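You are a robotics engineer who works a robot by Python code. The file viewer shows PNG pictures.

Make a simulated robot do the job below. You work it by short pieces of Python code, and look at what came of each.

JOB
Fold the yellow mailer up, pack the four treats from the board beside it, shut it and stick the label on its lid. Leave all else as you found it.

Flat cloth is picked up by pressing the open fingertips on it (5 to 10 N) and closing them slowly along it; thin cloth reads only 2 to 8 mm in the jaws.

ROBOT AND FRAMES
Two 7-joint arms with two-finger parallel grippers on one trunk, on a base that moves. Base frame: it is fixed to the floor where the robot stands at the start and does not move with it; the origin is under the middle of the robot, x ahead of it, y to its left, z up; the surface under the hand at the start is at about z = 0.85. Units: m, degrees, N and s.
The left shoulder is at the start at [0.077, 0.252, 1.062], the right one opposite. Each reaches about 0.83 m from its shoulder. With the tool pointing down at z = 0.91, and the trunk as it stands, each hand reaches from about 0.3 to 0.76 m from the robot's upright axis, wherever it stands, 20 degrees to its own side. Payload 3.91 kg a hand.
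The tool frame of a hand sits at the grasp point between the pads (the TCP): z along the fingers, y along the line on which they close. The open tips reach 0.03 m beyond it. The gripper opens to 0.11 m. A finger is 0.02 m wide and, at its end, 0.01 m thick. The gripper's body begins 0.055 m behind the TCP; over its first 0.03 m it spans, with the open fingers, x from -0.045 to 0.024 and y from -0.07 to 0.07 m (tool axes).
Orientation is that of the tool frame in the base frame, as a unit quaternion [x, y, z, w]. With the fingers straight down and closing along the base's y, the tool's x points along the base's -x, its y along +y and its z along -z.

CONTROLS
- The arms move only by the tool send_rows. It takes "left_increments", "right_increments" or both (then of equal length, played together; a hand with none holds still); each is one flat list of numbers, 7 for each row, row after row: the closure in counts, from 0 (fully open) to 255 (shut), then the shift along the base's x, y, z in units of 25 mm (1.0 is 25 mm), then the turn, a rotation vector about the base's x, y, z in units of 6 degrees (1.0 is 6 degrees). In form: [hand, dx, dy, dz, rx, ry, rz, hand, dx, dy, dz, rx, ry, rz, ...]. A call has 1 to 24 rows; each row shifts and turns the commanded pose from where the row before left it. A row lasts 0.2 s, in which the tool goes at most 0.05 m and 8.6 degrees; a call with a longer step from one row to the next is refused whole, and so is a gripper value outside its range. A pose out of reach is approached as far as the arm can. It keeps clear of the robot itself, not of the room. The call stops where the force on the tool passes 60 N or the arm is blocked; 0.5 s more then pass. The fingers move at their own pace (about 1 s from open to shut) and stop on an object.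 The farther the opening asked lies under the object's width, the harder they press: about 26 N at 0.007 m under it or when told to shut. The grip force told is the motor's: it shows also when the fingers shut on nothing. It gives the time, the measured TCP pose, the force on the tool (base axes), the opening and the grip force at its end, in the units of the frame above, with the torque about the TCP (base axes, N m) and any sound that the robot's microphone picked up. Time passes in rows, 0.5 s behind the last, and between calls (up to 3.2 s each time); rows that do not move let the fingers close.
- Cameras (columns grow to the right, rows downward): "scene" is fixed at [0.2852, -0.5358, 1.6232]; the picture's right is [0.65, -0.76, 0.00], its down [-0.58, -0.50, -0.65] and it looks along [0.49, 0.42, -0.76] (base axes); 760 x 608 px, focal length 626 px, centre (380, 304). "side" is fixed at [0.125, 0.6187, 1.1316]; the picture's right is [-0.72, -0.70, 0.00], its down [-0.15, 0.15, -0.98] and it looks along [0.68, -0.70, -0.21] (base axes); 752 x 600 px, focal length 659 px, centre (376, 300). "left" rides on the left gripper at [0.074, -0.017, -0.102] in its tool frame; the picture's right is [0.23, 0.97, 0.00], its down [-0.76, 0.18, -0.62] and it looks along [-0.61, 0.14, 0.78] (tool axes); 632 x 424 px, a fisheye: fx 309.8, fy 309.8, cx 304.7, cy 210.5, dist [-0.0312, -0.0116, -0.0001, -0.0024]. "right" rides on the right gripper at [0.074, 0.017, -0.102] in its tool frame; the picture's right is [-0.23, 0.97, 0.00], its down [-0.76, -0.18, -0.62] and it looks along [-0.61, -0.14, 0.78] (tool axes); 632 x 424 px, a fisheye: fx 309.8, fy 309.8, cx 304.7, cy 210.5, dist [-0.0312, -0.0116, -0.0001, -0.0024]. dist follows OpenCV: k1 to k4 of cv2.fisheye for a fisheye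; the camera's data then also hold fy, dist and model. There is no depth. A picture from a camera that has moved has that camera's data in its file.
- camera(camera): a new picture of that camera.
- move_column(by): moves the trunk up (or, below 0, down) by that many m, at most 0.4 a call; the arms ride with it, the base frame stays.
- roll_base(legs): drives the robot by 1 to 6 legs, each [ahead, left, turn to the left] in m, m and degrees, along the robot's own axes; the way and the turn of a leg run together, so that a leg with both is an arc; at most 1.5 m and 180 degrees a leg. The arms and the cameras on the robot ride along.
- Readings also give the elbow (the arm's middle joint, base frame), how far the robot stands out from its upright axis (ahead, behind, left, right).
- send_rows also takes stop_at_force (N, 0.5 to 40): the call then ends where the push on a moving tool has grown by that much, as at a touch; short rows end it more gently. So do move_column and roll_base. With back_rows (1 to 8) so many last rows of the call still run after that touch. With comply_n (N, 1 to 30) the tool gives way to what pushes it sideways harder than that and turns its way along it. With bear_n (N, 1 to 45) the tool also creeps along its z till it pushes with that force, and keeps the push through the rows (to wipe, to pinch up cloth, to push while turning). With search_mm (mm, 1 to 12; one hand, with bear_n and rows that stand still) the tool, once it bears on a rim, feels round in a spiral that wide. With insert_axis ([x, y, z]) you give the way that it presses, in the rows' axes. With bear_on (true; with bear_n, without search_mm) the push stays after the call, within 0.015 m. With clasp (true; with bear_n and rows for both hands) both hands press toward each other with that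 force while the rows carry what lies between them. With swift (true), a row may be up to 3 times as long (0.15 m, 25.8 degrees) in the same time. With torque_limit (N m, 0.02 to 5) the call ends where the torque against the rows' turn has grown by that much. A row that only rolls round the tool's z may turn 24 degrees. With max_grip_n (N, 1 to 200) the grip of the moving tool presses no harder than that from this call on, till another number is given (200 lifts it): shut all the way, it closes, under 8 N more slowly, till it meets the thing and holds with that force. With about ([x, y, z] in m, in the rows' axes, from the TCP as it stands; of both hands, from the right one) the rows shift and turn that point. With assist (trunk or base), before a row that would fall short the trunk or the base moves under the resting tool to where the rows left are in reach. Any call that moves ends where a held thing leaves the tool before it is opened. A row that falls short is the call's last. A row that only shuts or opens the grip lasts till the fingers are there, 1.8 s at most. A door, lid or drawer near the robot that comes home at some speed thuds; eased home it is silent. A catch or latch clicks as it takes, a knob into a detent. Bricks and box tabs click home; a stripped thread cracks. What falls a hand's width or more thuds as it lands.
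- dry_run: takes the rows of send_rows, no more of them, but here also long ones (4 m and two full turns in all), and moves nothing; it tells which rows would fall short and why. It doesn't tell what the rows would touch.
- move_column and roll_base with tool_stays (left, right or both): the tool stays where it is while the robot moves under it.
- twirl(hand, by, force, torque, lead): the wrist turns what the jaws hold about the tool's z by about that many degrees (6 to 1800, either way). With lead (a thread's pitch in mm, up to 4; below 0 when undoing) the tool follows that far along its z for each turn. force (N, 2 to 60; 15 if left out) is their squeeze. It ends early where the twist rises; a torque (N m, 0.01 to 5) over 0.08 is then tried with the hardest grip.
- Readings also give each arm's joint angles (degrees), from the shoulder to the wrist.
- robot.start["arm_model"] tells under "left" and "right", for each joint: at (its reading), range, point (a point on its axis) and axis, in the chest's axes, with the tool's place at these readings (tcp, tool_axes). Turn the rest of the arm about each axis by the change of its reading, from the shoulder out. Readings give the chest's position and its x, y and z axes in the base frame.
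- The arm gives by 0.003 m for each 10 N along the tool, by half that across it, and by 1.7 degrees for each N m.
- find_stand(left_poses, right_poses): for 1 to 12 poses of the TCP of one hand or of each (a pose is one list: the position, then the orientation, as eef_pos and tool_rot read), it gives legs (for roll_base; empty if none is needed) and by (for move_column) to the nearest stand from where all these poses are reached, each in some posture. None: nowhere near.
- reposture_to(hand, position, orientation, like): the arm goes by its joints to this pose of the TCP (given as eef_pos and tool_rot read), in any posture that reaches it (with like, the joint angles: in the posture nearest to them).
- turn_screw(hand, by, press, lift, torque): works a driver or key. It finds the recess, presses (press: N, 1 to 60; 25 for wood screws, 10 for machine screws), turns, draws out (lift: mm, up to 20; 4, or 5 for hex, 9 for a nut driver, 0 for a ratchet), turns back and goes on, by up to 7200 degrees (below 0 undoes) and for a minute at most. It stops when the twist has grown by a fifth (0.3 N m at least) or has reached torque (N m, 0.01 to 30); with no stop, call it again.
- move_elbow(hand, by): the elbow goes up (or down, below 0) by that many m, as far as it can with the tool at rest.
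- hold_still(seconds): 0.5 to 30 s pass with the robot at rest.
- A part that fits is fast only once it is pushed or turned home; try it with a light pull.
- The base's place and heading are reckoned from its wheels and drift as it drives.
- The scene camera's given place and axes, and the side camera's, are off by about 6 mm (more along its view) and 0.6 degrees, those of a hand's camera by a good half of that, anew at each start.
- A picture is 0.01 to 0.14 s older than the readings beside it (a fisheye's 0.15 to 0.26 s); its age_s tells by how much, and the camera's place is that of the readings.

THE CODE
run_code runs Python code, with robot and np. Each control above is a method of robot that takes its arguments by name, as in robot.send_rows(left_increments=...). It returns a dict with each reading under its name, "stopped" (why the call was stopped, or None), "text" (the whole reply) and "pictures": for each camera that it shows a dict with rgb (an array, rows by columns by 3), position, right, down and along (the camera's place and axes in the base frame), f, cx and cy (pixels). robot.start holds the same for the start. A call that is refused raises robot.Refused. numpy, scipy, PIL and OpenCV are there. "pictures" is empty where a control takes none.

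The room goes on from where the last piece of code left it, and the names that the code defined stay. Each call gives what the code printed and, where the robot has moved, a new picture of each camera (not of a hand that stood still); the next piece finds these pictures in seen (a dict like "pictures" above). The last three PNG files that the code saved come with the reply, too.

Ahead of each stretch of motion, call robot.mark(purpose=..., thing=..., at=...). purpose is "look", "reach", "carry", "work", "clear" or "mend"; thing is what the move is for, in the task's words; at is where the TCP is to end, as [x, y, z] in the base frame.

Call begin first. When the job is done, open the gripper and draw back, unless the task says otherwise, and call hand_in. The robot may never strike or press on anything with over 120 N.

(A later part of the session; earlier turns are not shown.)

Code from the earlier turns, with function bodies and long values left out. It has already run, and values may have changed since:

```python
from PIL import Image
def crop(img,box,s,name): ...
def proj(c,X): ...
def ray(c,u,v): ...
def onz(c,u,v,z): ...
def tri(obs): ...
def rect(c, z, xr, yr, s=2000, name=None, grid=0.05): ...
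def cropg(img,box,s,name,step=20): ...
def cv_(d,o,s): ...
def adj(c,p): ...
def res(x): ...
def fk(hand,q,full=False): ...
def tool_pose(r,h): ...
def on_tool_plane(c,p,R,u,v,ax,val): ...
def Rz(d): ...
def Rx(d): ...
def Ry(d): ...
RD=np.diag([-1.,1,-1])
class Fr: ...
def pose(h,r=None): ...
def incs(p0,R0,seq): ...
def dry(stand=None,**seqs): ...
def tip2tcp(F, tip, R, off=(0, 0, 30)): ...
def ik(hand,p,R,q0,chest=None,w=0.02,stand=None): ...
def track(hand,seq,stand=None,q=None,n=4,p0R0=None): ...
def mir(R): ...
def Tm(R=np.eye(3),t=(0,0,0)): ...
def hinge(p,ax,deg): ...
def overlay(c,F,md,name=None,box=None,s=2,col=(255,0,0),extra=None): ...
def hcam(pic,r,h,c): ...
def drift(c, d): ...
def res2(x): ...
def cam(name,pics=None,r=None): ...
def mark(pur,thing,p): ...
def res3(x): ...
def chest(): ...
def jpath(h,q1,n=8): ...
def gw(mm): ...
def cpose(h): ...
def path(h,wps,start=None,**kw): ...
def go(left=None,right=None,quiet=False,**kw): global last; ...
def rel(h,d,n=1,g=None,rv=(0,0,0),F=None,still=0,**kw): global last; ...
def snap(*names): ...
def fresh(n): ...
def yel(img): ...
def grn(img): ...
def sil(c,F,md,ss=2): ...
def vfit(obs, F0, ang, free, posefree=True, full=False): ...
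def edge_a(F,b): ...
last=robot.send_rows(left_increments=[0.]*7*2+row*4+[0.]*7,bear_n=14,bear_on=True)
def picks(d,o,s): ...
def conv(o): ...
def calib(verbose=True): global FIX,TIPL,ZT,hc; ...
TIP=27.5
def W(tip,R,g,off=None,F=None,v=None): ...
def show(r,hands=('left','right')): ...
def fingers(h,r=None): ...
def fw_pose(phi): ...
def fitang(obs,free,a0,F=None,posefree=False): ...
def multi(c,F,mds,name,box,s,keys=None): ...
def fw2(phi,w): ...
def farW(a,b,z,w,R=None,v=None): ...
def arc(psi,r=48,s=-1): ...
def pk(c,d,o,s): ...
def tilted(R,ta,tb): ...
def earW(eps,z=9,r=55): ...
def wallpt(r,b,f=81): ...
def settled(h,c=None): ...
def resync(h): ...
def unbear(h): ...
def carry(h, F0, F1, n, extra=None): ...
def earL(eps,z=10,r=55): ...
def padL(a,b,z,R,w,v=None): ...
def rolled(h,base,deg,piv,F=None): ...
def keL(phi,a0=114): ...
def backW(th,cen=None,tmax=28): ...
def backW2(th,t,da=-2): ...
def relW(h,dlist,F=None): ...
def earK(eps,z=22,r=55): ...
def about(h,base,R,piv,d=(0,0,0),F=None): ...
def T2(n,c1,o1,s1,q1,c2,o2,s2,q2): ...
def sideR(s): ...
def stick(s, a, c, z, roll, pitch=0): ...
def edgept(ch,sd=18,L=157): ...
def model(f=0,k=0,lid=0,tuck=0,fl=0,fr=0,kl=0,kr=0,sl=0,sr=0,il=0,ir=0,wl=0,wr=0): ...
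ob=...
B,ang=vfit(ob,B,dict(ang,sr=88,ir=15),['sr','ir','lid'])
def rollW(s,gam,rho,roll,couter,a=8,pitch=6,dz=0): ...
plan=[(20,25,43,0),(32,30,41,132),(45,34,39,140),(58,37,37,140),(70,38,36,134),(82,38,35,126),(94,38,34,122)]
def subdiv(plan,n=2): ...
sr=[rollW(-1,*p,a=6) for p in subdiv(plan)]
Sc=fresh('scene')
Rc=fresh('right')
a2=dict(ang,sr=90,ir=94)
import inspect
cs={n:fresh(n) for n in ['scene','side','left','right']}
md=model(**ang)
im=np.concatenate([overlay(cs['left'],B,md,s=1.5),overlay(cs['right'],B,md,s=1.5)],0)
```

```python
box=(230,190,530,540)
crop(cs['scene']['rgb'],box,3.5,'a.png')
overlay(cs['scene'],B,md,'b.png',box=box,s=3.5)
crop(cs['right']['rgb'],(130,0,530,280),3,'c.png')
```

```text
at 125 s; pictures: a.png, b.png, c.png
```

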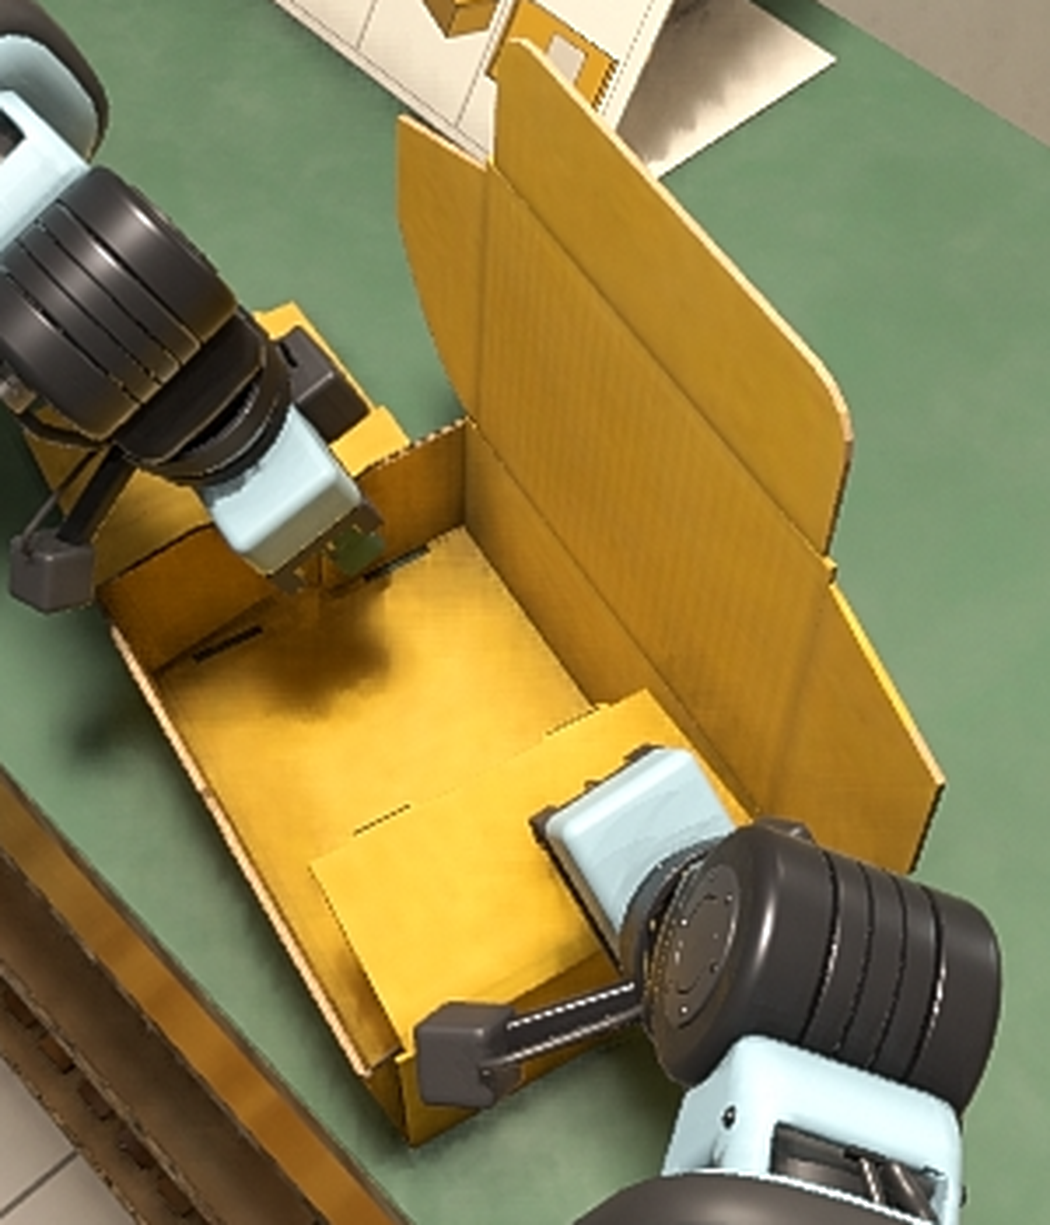

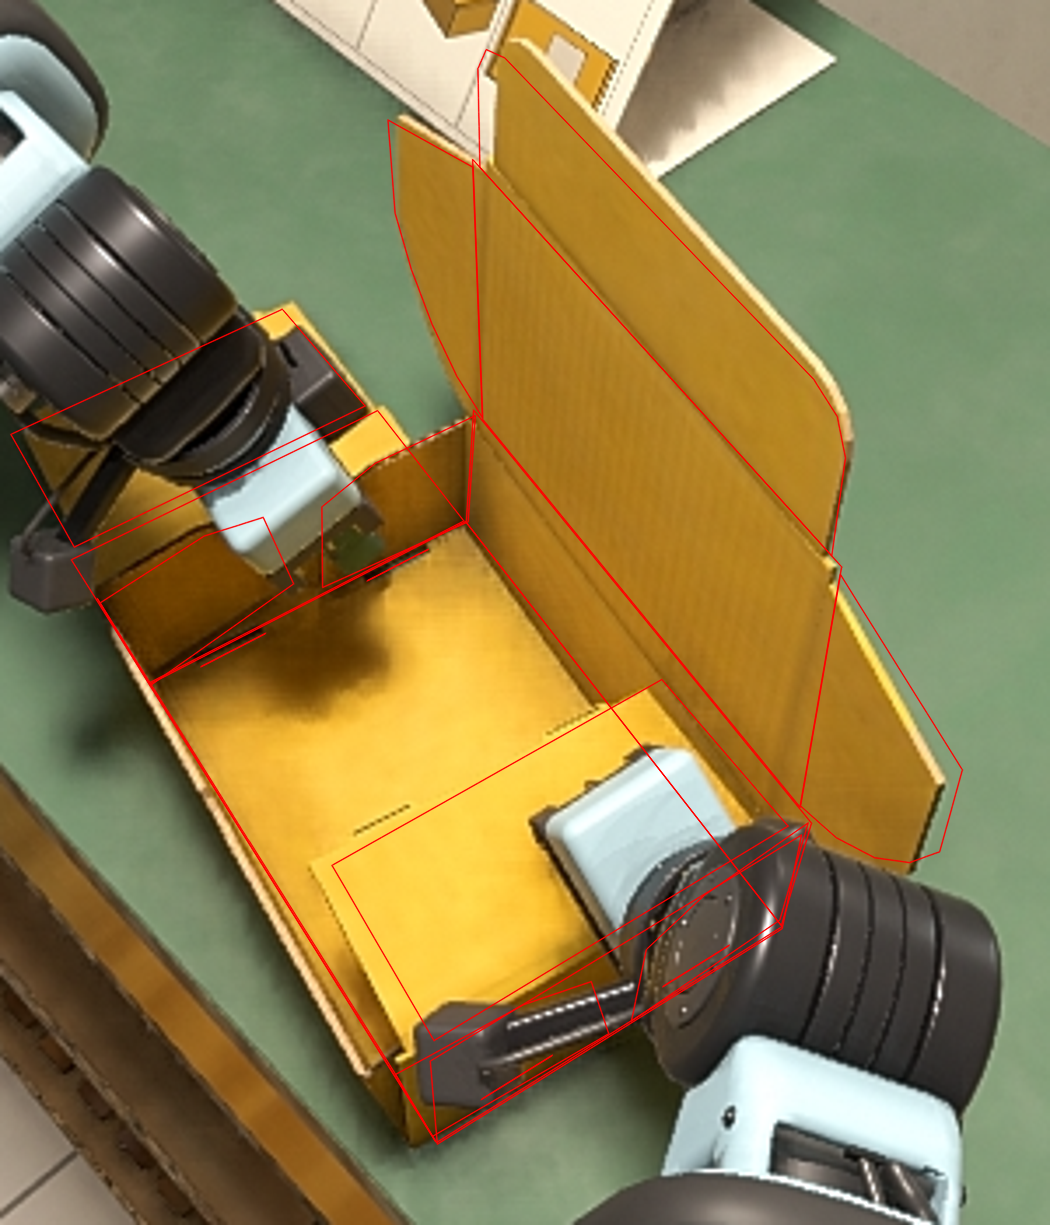

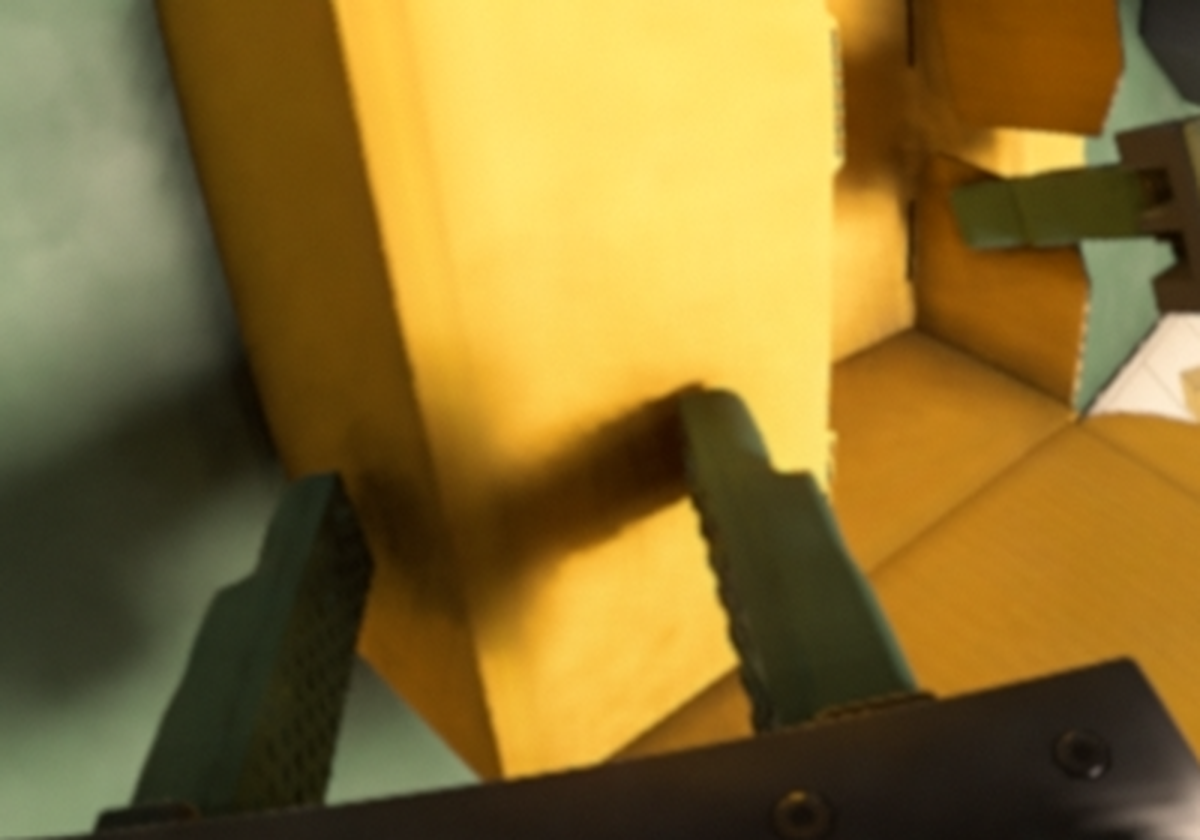

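```python
obs=pk(cs['scene'],[('sideR',0,412,1143),('innerR',1,309,866),('innerR',2,645,689),('innerL',2,293,303),('base',2,465,527),('back',2,468,418),('wingL',5,402,118),('wingR',5,943,781),('slotL0',0,194,661),('slotL0',1,262,630),('slotL1',0,364,579),('slotL1',1,428,549),('front',1,365,1075)],(230,190),3.5)
obs+=pk(cs['right'],[('base',2,914,329),('back',2,1076,419)],(130,0),3)
obs+=pk(cs['left'],[('innerL',2,715,331),('innerL',1,898,175),('sideL',2,590,308),('base',1,43,217)],(0,0),1.5)
B1,a1=vfit(obs,B,ang,['f','k','lid','sr','ir'])
md=model(**a1)
overlay(cs['scene'],B1,md,'a.png',box=box,s=3.5)
im=np.concatenate([overlay(cs['left'],B1,md,s=1.5),overlay(cs['right'],B1,md,s=1.5)],0);Image.fromarray(im).save('c.png')
print(B1.inv(fingers('right')).round(1)); print(B1.inv(fingers('left')).round(1))
```

```text
pose [ 0.5862 -0.2049  0.8529] -17.64 {'f': 80.0, 'fl': 86.0, 'fr': 85.0, 'k': 85.4, 'kl': 90.0, 'kr': 86.0, 'lid': 3.2, 'sr': 91.9, 'ir': 93.9} res [-0.1 -0.3  0.4 -0.6 -0.1  0.5  0.7  0.1  0.9 -1.8  2.2 -2.3 -0.3 -0.7
  0.3  0.4  1.1 -1.   0.5 -1.1  0.9 -0.6  0.5 -0.5  0.1  0.1  0.8 -0.8
  2.2 -0.9  0.4 -0.8  1.3 -1.4 -1.5 -0.3 -2.1 -4.5]
[[  22.7  -77.4   81.8]
 [  22.   -70.9   86.3]
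 [   2.9  -78.2   79.5]
 [   2.1  -71.7   84.1]
 [  28.2 -122.9   50.2]
 [  29.  -129.5   45.6]
 [   8.3 -123.7   47.9]
 [   9.1 -130.3   43.4]]
[[ 31.1 113.8  29.2]
 [ 30.9 121.7  29.3]
 [ 12.7 113.3  21.6]
 [ 12.5 121.3  21.6]
 [ 31.2 109.6  29.2]
 [ 31.4 101.6  29.2]
 [ 12.8 109.1  21.5]
 [ 13.  101.1  21.5]]
at 125 s; pictures: a.png, c.png
```

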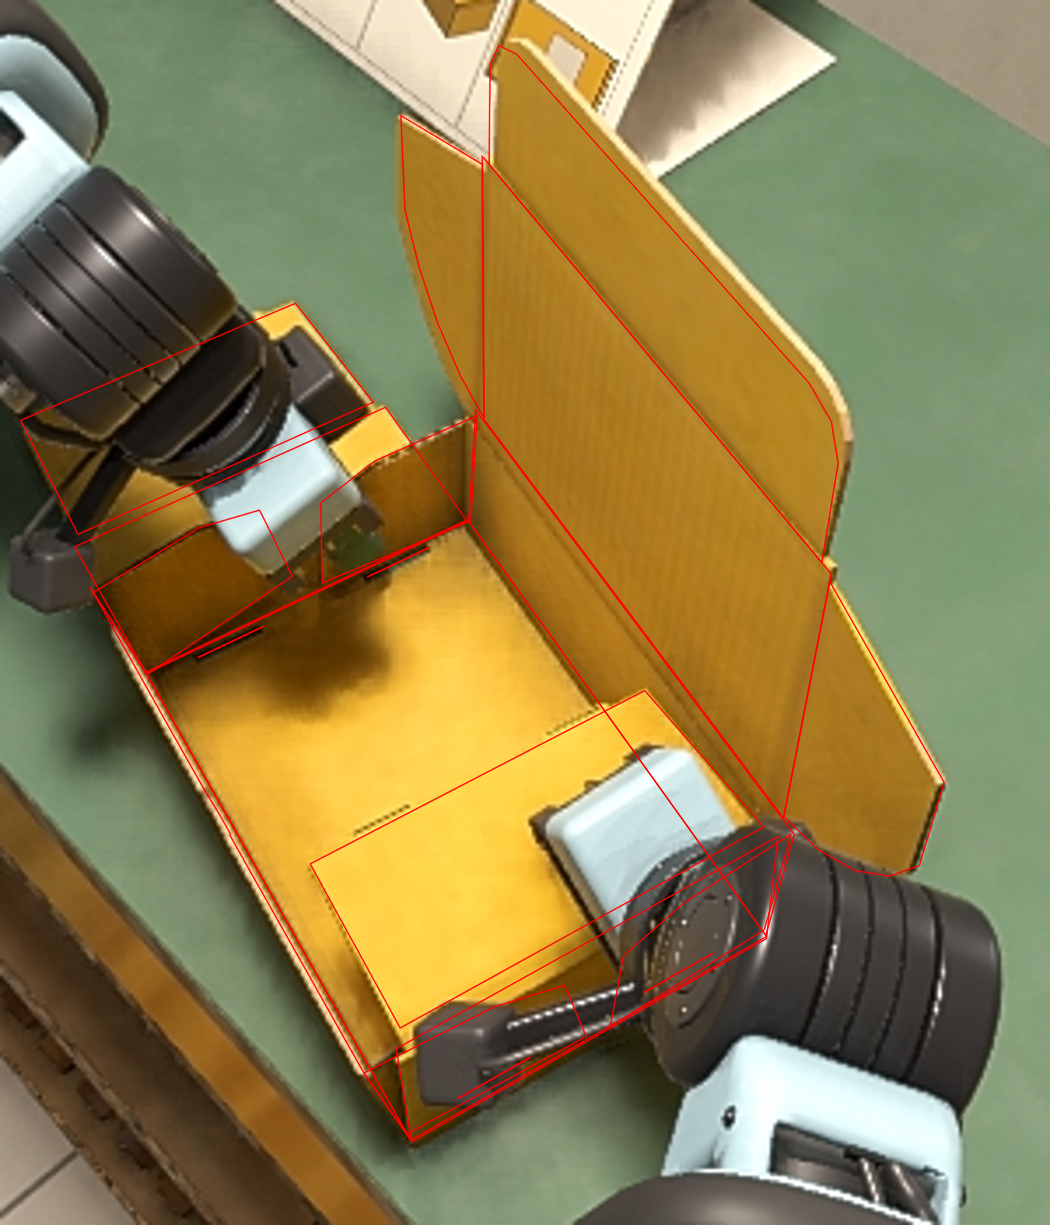

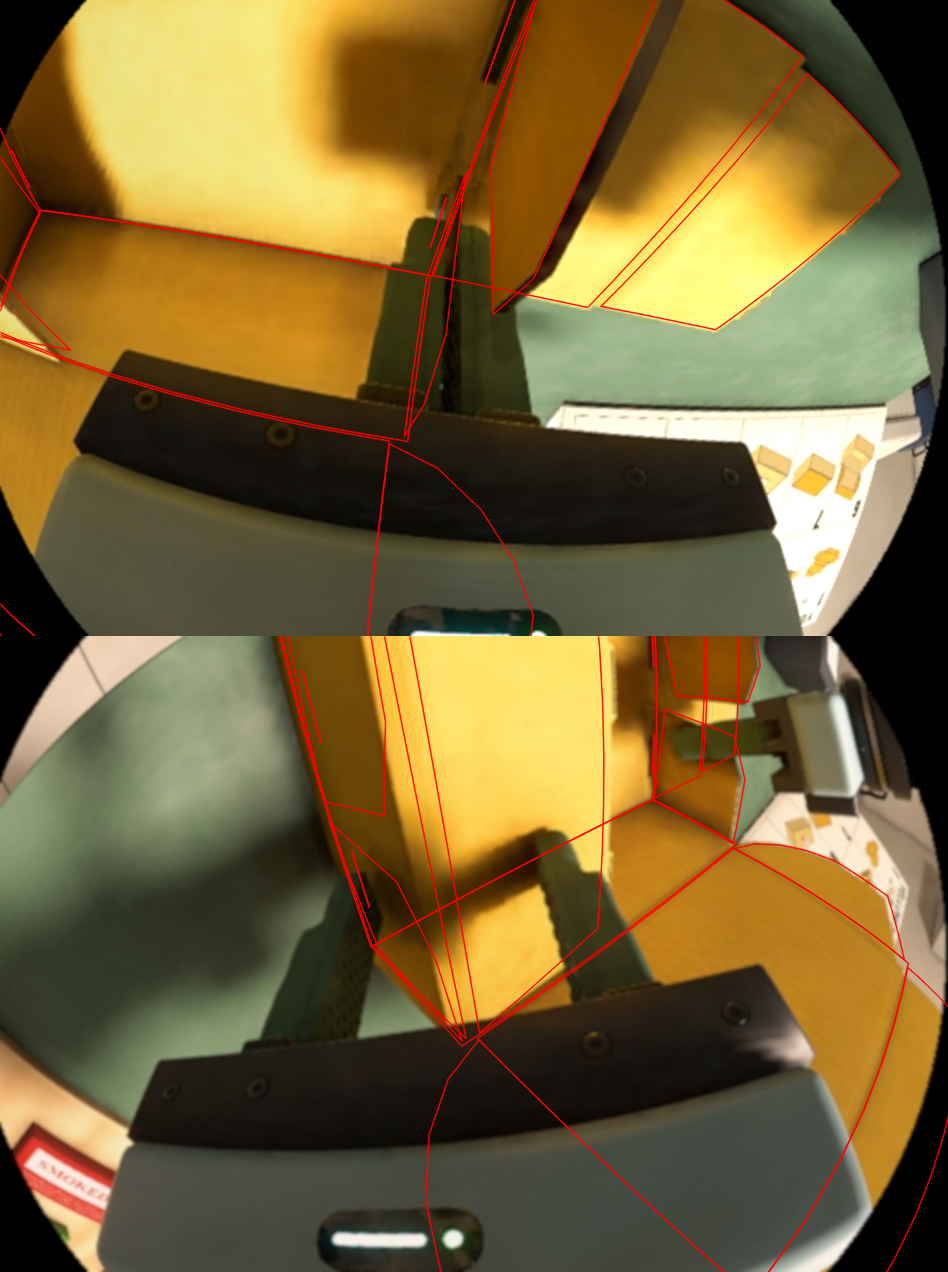

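```python
B=B1;ang.update(a1)
def fing(p,R,g):
    w=(1-g/255)*.110/2+.001
    return np.array([B.inv(p+R@np.array([0,s*w,TIP/1000])) for s in(1,-1)])
plan=[(94,38,34,122),(112,39,31,121.5),(135,45,22,121),(158,51,11,120),(172,53,3,119.5)]
seq=[rollW(-1,*r_,a=12) for r_ in subdiv(plan,3)[1:]]
for s_ in seq: print(B.inv(s_[0]).round(1),round((1-s_[2]/255)*110,1),fing(*s_[:3]).round(1).tolist())
print(B.inv(cpose('right')[0]),B.inv(settled('right')[0]))
print(dry(right=seq))
```

```text
[  11.1 -113.9   82.9] 52.6 [[12.0, -76.0, 74.8], [15.1, -121.9, 45.2]]
[  11.  -113.5   79.8] 51.8 [[12.0, -76.2, 70.7], [15.0, -121.7, 42.4]]
[  10.9 -113.3   76.7] 50.0 [[12.0, -76.9, 66.6], [14.8, -121.5, 39.9]]
[  10.7 -112.    73.1] 48.3 [[12.0, -76.9, 60.7], [14.5, -121.3, 37.2]]
[  10.4 -111.1   69.4] 45.7 [[12.0, -77.9, 54.6], [14.1, -121.2, 34.5]]
[  10.2 -110.7   65.6] 42.3 [[12.0, -79.9, 48.5], [13.7, -121.0, 32.0]]
[   9.9 -110.4   62.3] 38.0 [[12.0, -82.8, 42.6], [13.3, -120.7, 30.1]]
[   9.7 -110.5   59. ] 32.8 [[12.0, -86.7, 36.9], [12.9, -120.4, 28.2]]
[   9.5 -111.1   55.8] 26.7 [[12.0, -91.7, 31.7], [12.6, -120.0, 26.2]]
[   9.3 -111.5   54.6] 22.9 [[12.0, -95.3, 29.4], [12.4, -119.9, 25.8]]
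[   9.2 -112.1   53.5] 18.5 [[12.0, -99.2, 27.3], [12.2, -119.6, 25.3]]
[   9.2 -112.8   52.5] 14.2 [[12.0, -103.2, 25.6], [12.1, -119.4, 24.7]]
[  12.7061666  -116.94148524   86.18960395] [  14.26233764 -116.31100582   87.97169583]
every row is in reach
at 125 s; pictures: scene, side
```

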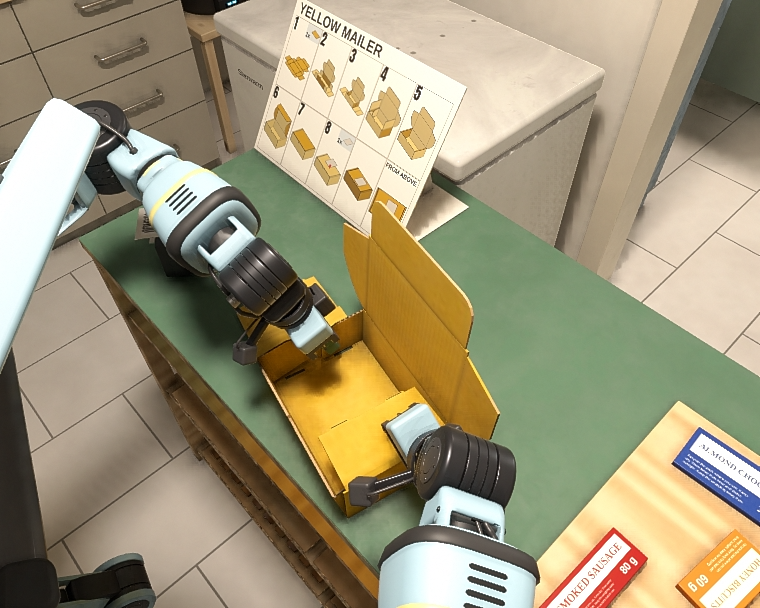

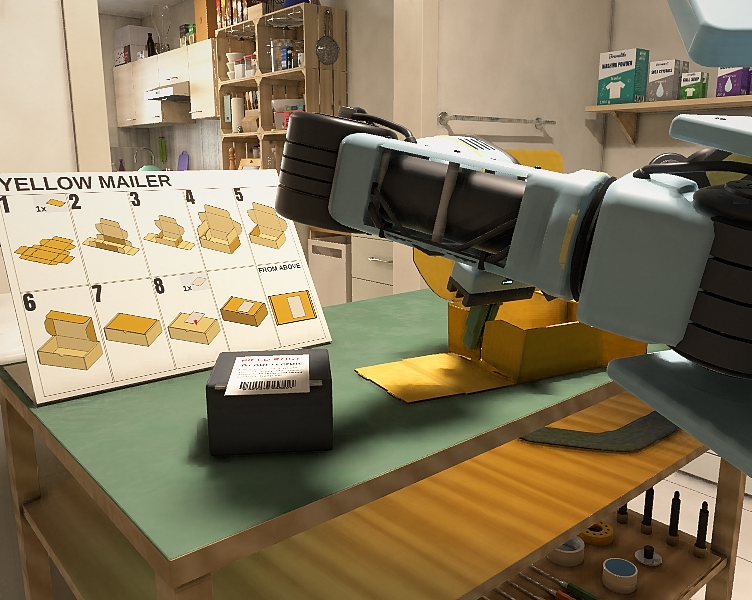

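```python
mark('work','yellow mailer: right inner wall',seq[-1][0])
go(right=seq,stop_at_force=14)
```

```text
t 126.5 stopped stopped in row 7 (right hand): the force on the tool changed by as much as was asked; the commanded pose now lies on the row's line, as far along as the tool got
left tcp [ 11.5 113.2  53. ] tip [ 22.  113.6  27.6] z [ 0.38  0.02 -0.92] F [0.7 4.5 1.9] T [-0.06  0.05  0.21] w 0.0022 g 25.5 q [ 135   32 -102  108 -104   78  -97] el [0.56 0.23 1.12]
right tcp [   9.4 -112.8   70. ] tip [  12.1 -101.2   45.2] z [ 0.1   0.42 -0.9 ] F [ 0.9 -4.2  0.9] T [-0.17  0.1  -0.21] w 0.04 g 7.2 q [ 135   36 -102   94  111  -61   49] el [ 0.26 -0.54  1.12]
  > stops so far: 1, the hardest at 86 N
  > stopped in row 7 (right hand): the force on the tool changed by as much as was asked; the commanded pose now lies on the row's line, as far along as the tool got
at 126 s; pictures: scene, right, side
```

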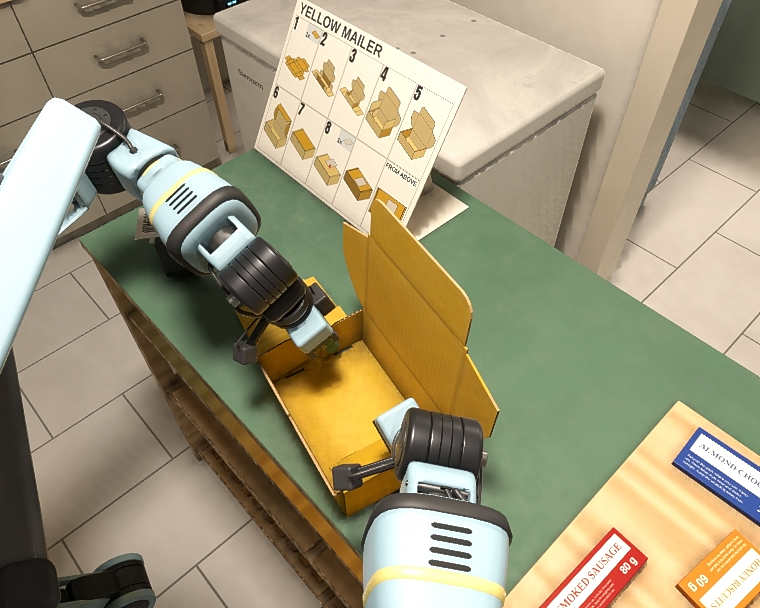

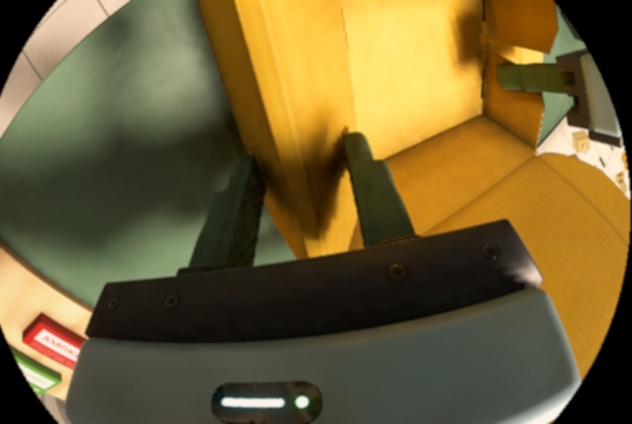

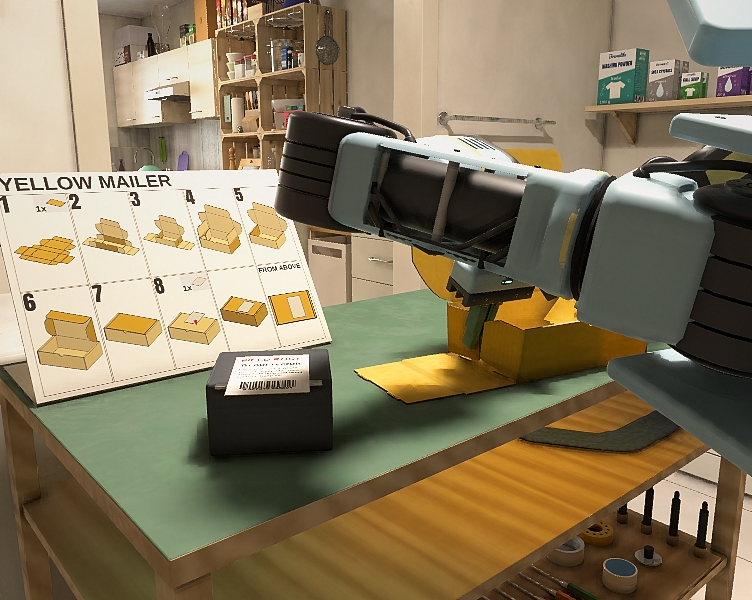

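```python
cs={n:fresh(n) for n in ['scene','side','left','right']}
ang['ir']=132;ang['sr']=90
md=model(**ang)
box=(240,300,500,540)
im=np.concatenate([overlay(cs['scene'],B,{},box=box,s=3),overlay(cs['scene'],B,md,box=box,s=3)],1);Image.fromarray(im).save('a.png')
box=(400,250,680,420)
im=np.concatenate([overlay(cs['side'],B,{},box=box,s=4),overlay(cs['side'],B,md,box=box,s=4)],0);Image.fromarray(im).save('b.png')
im=np.concatenate([overlay(cs['left'],B,md,s=1.5),overlay(cs['right'],B,md,s=1.5,extra=fingers('right'))],0);Image.fromarray(im).save('c.png')
print(B.inv(fingers('right')).round(1));print(B.inv(settled('right')[0]),B.inv(settled('left')[0]))
```

```text
[[  21.1  -82.2   55.1]
 [  20.7  -74.9   58.4]
 [   1.2  -82.2   52.8]
 [   0.8  -74.9   56.2]
 [  23.1 -120.3   37.5]
 [  23.5 -127.5   34.2]
 [   3.2 -120.3   35.3]
 [   3.6 -127.6   32. ]]
[  12.13288403 -113.65131503   71.46533372] [ 11.65147088 112.59294052  51.82653759]
at 127 s; pictures: a.png, b.png, c.png
```

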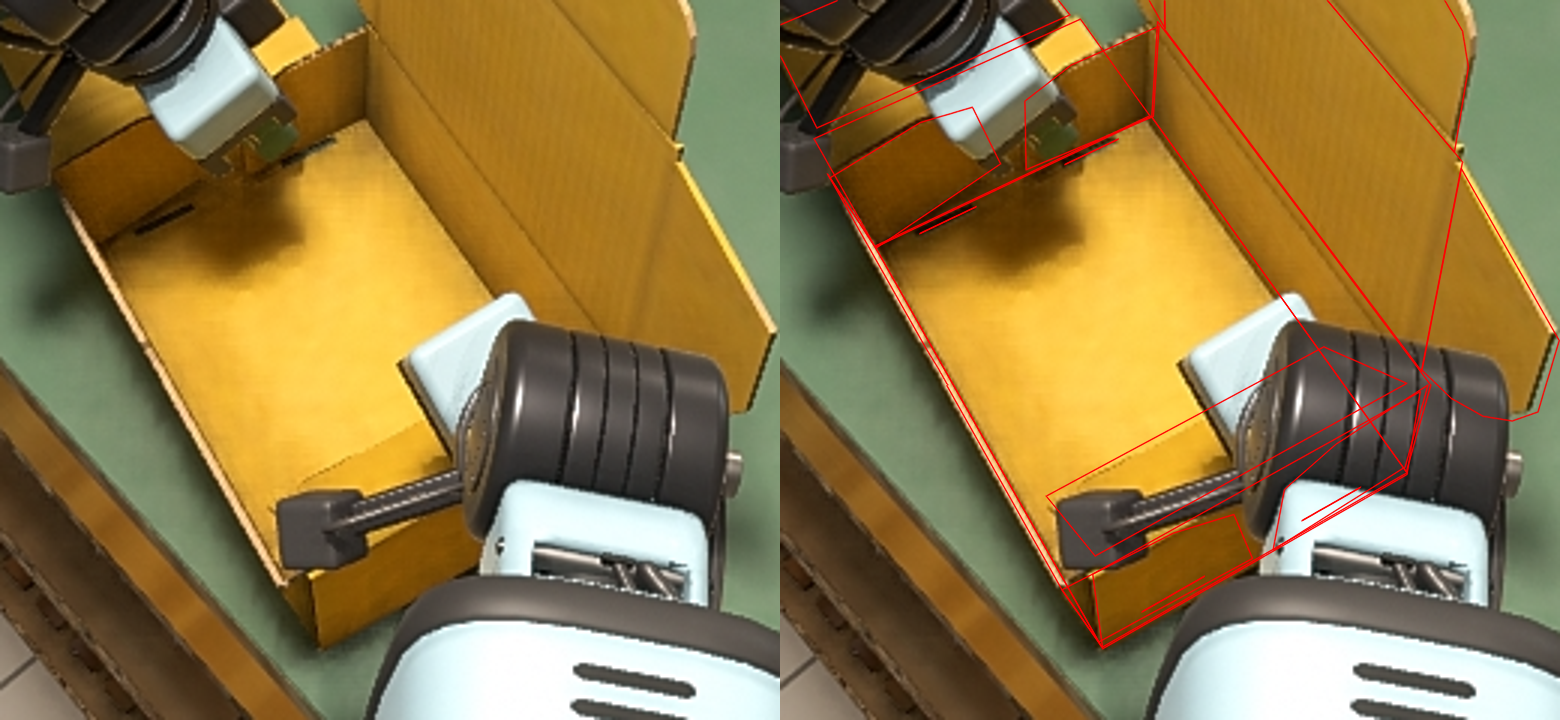

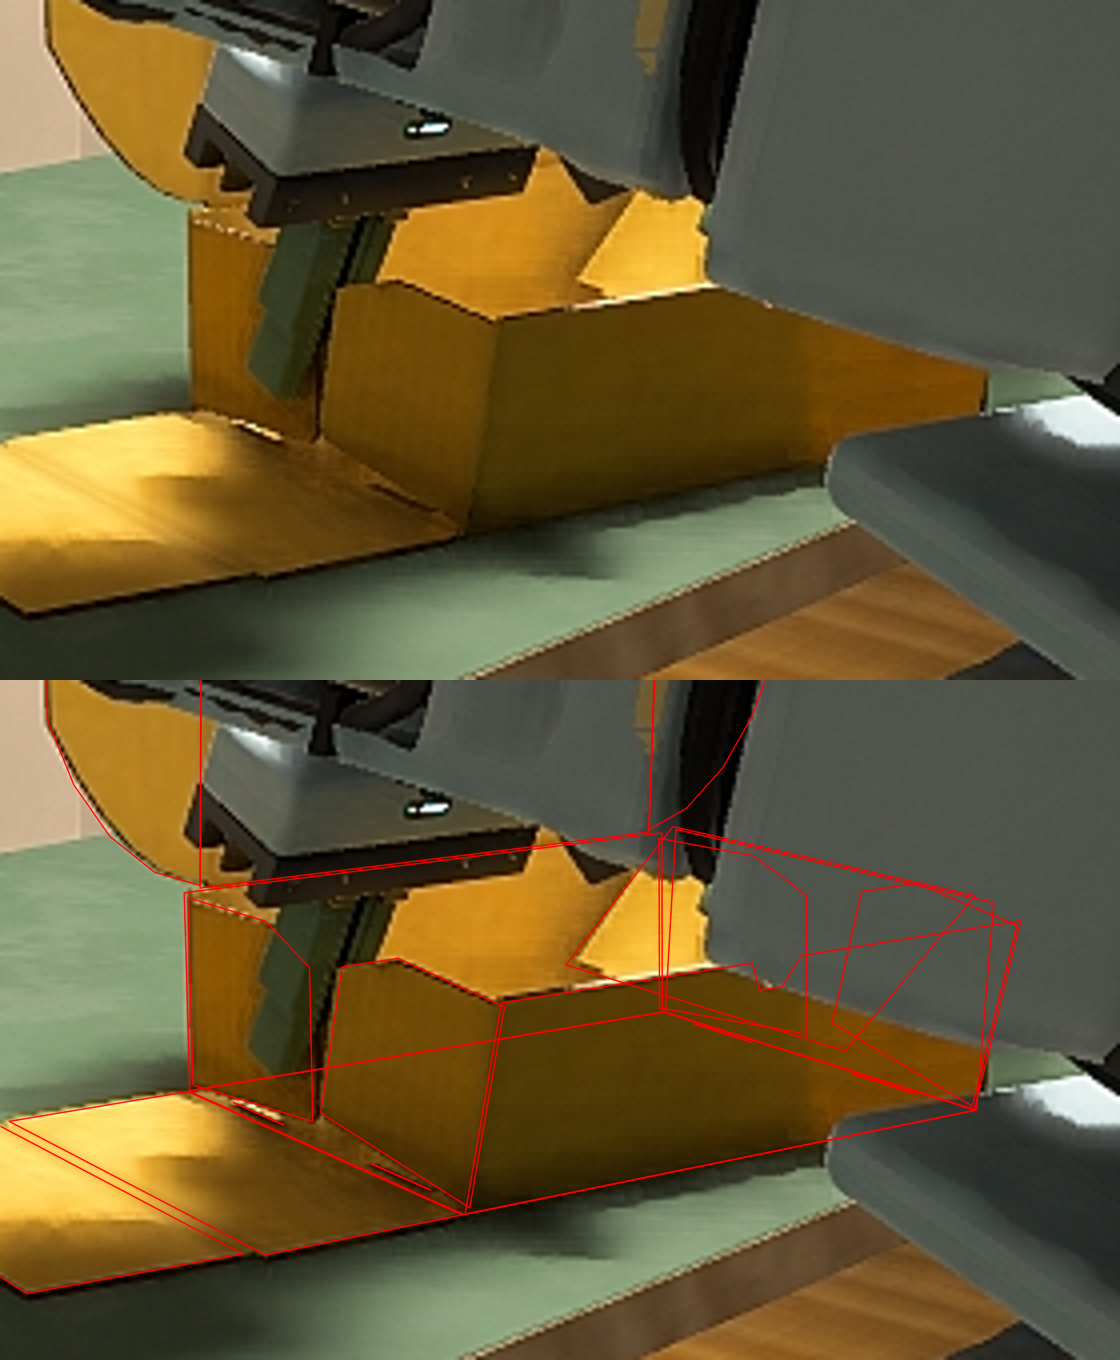

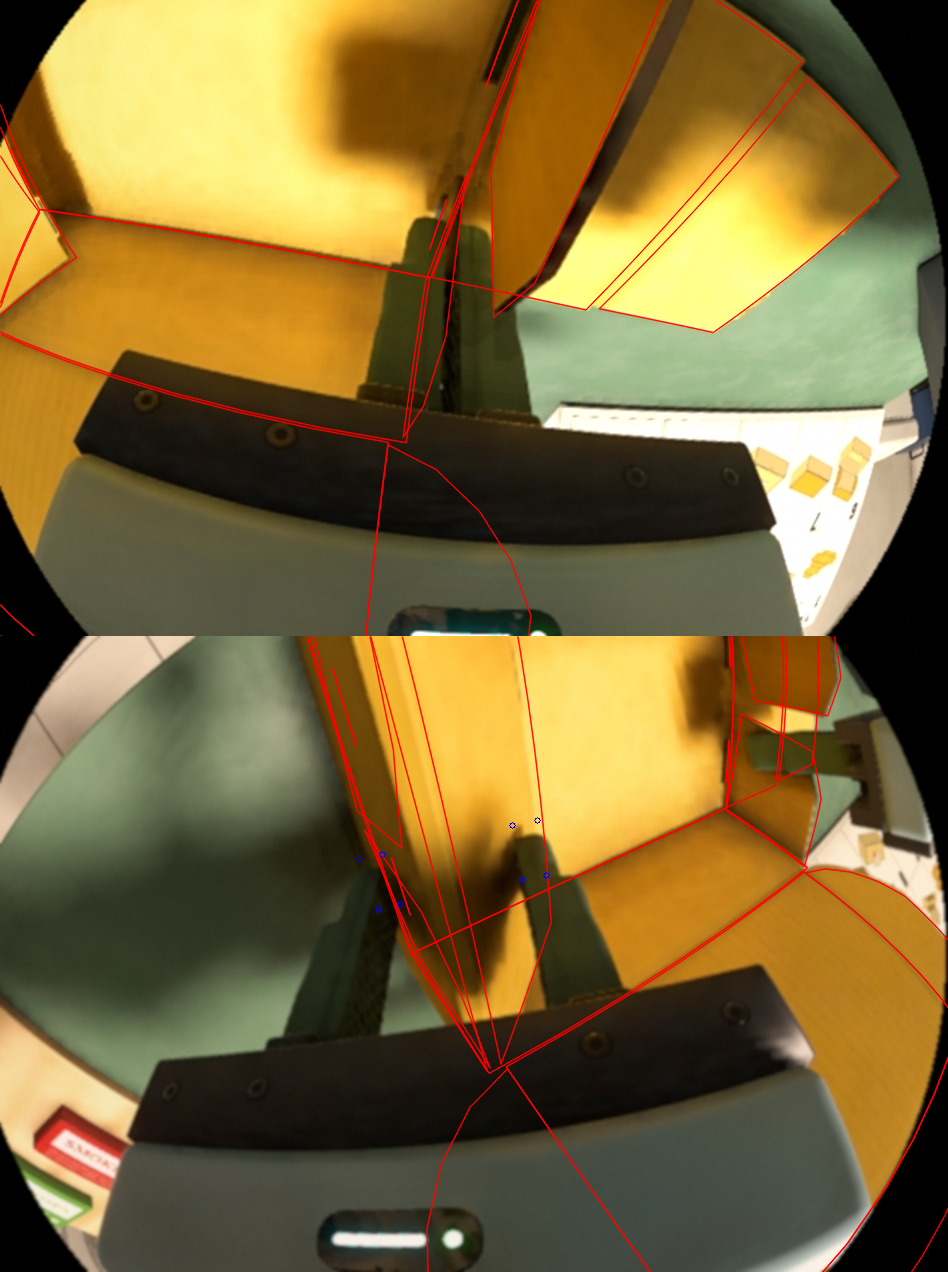

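```python
plan=[(131,42,25,120.5),(146,45,17,120),(160,48,9,119.7),(171,50,2,119.5)]
seq=[rollW(-1,*r_,a=12) for r_ in subdiv(plan,3)[1:]]
for s_ in seq: print(B.inv(s_[0]).round(1),round((1-s_[2]/255)*110,1),fing(*s_[:3]).round(1).tolist())
fin=W((12,-114.5,27),Ry(-6)@RD,gw(8))
seq+=[fin]
mark('work','yellow mailer: right inner wall',seq[-1][0])
go(right=seq,stop_at_force=25)
if not last['stopped']:
    go(right=[(fin[0],fin[1],255)]*3)
```

```text
[  10.2 -111.5   66.8] 39.7 [[12.0, -81.8, 49.3], [13.7, -120.3, 33.6]]
[  10.  -111.2   65.1] 36.7 [[12.0, -83.7, 45.8], [13.4, -120.1, 32.9]]
[   9.8 -111.1   63.4] 33.6 [[12.0, -86.0, 42.4], [13.1, -120.1, 32.1]]
[   9.6 -111.    61.9] 30.6 [[12.0, -88.4, 39.4], [12.8, -120.0, 31.3]]
[   9.5 -111.1   60.3] 27.2 [[12.0, -91.2, 36.5], [12.6, -119.8, 30.6]]
[   9.4 -111.3   58.8] 23.7 [[12.0, -94.3, 33.8], [12.4, -119.7, 29.8]]
[   9.3 -111.5   57.8] 20.7 [[12.0, -97.0, 31.9], [12.3, -119.6, 29.3]]
[   9.2 -111.8   56.8] 17.7 [[12.0, -99.9, 30.2], [12.2, -119.5, 28.8]]
[   9.2 -112.1   55.8] 14.7 [[12.0, -102.8, 28.7], [12.1, -119.4, 28.2]]
t 129.1 stopped None
left tcp [ 11.  113.6  53.1] tip [ 21.6 114.1  27.7] z [ 0.38  0.02 -0.92] F [0.4 3.3 2.4] T [-0.    0.01  0.24] w 0.0022 g 25.6 q [ 135   32 -102  107 -104   78  -97] el [0.56 0.22 1.12]
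right tcp [  12.7 -109.7   65. ] tip [  15.9 -109.2   37.7] z [ 0.12  0.02 -0.99] F [ 2.4  2.4 16.5] T [ 0.23 -0.03 -0.15] w 0.0179 g 19.6 q [ 142   23 -110   90  103  -74   60] el [ 0.3  -0.49  1.16]
  > stops so far: 1, the hardest at 86 N
t 130.4 stopped None
left tcp [ 11.1 113.1  53. ] tip [ 21.6 113.7  27.6] z [ 0.38  0.02 -0.92] F [0.  2.5 1.6] T [0.05 0.07 0.24] w 0.0022 g 25.8 q [ 135   32 -102  108 -104   78  -97] el [0.56 0.22 1.12]
right tcp [  11.3 -113.3   63.6] tip [  14.6 -113.4   36.3] z [ 0.12 -0.   -0.99] F [ 3.4 -2.8 13.3] T [-0.15  0.09  0.01] w 0.0087 g 26.0 q [ 142   23 -111   90  102  -74   60] el [ 0.3  -0.49  1.16]
  > stops so far: 1, the hardest at 86 N
at 130 s; pictures: scene, right, side
```

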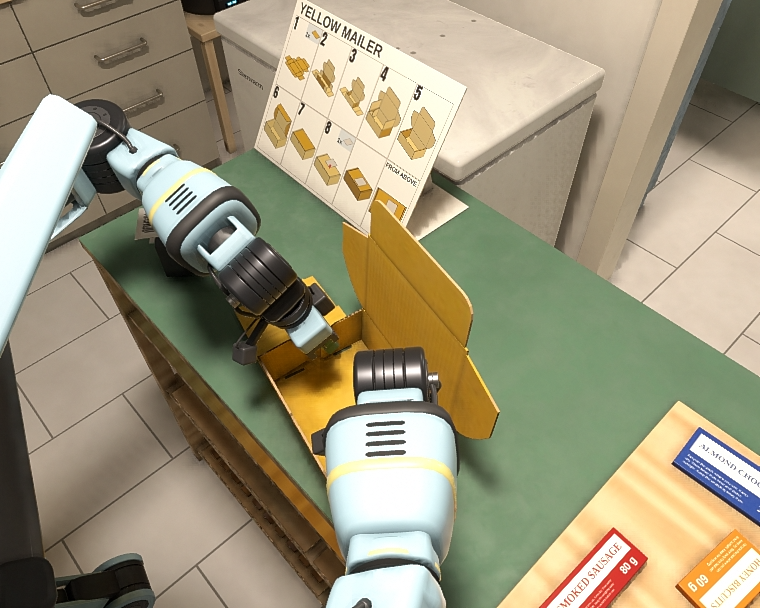

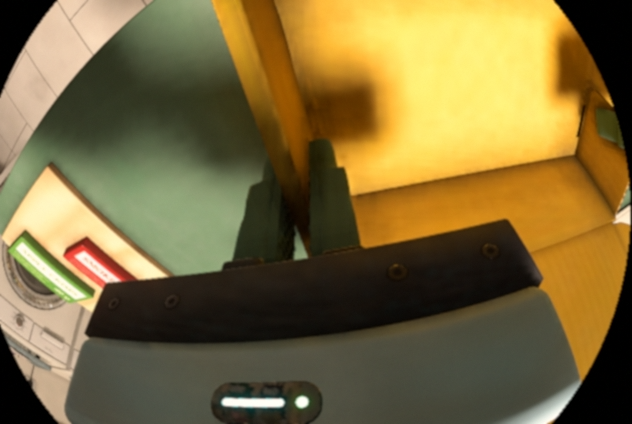

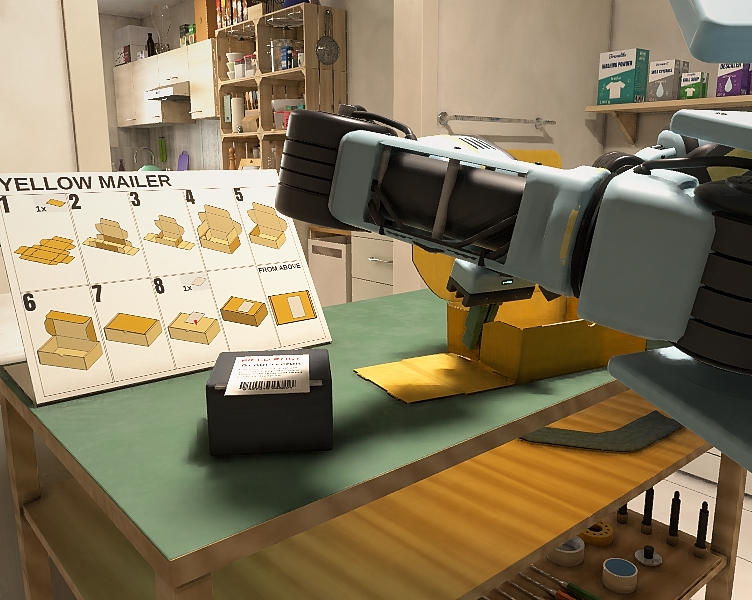

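```python
print(last['text'])
cs={n:fresh(n) for n in ['scene','side','left','right']}
ang['ir']=180;ang['sr']=90
md=model(**ang)
box=(180,0,400,270)
im=np.concatenate([overlay(cs['right'],B,{},box=box,s=3.5),overlay(cs['right'],B,md,box=box,s=3.5)],1);Image.fromarray(im).save('a.png')
box=(400,250,680,420)
im=np.concatenate([overlay(cs['side'],B,{},box=box,s=4),overlay(cs['side'],B,md,box=box,s=4)],0);Image.fromarray(im).save('b.png')
box=(0,0,200,280)
im=np.concatenate([overlay(cs['left'],B,{},box=box,s=3.5),overlay(cs['left'],B,md,box=box,s=3.5)],1);Image.fromarray(im).save('c.png')
print(B.inv(settled('right')[0]),B.inv(cpose('right')[0]))
```

```text
time_s: 130.4
left_eef_pos: [0.631, -0.1004, 0.9059]
left_tool_rot: [0.134, 0.972, -0.023, 0.194]
left_ft_force: [0.8, 2.4, 1.6]
left_mean force: [1.15, 3.74, 1.48]
left_ft_torque: [0.07, 0.05, 0.24]
left_grip_width: 0.0022
left_grasp_force: 25.8
left_joint angles: [134.7, 31.8, -102.3, 107.5, -104.2, 78.3, -97.0]
left_elbow: [0.5572, 0.2223, 1.1194]
right_eef_pos: [0.5626, -0.3163, 0.9165]
right_tool_rot: [0.152, 0.987, -0.01, 0.059]
right_ft_force: [2.4, -3.7, 13.3]
right_mean force: [1.58, -1.31, 14.24]
right_ft_torque: [-0.12, 0.13, 0.01]
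right_grip_width: 0.0087
right_grasp_force: 26.0
right_joint angles: [141.9, 23.0, -110.8, 90.5, 102.5, -74.3, 60.3]
right_elbow: [0.2975, -0.4896, 1.1587]
right joints allow a turn about the tool's z of: [130.0, -230.0]
trunk travel left (down, up): [-0.323, 0.191]
robot x, y, heading: [0.0684, -0.0204, -20.7]
stands out: [0.606, 0.312, 0.469, 0.431]
chest position: [0.1245, -0.0424, 1.0746]
chest axes: [[0.7914, -0.3008, -0.5322], [0.3552, 0.9348, -0.0002], [0.4975, -0.1888, 0.8466]]
stops so far: 1, the hardest at 86 N
[  12.19017911 -112.48166519   62.00084071] [   9.12546726 -114.5          54.34935212]
at 130 s; pictures: a.png, b.png, c.png
```

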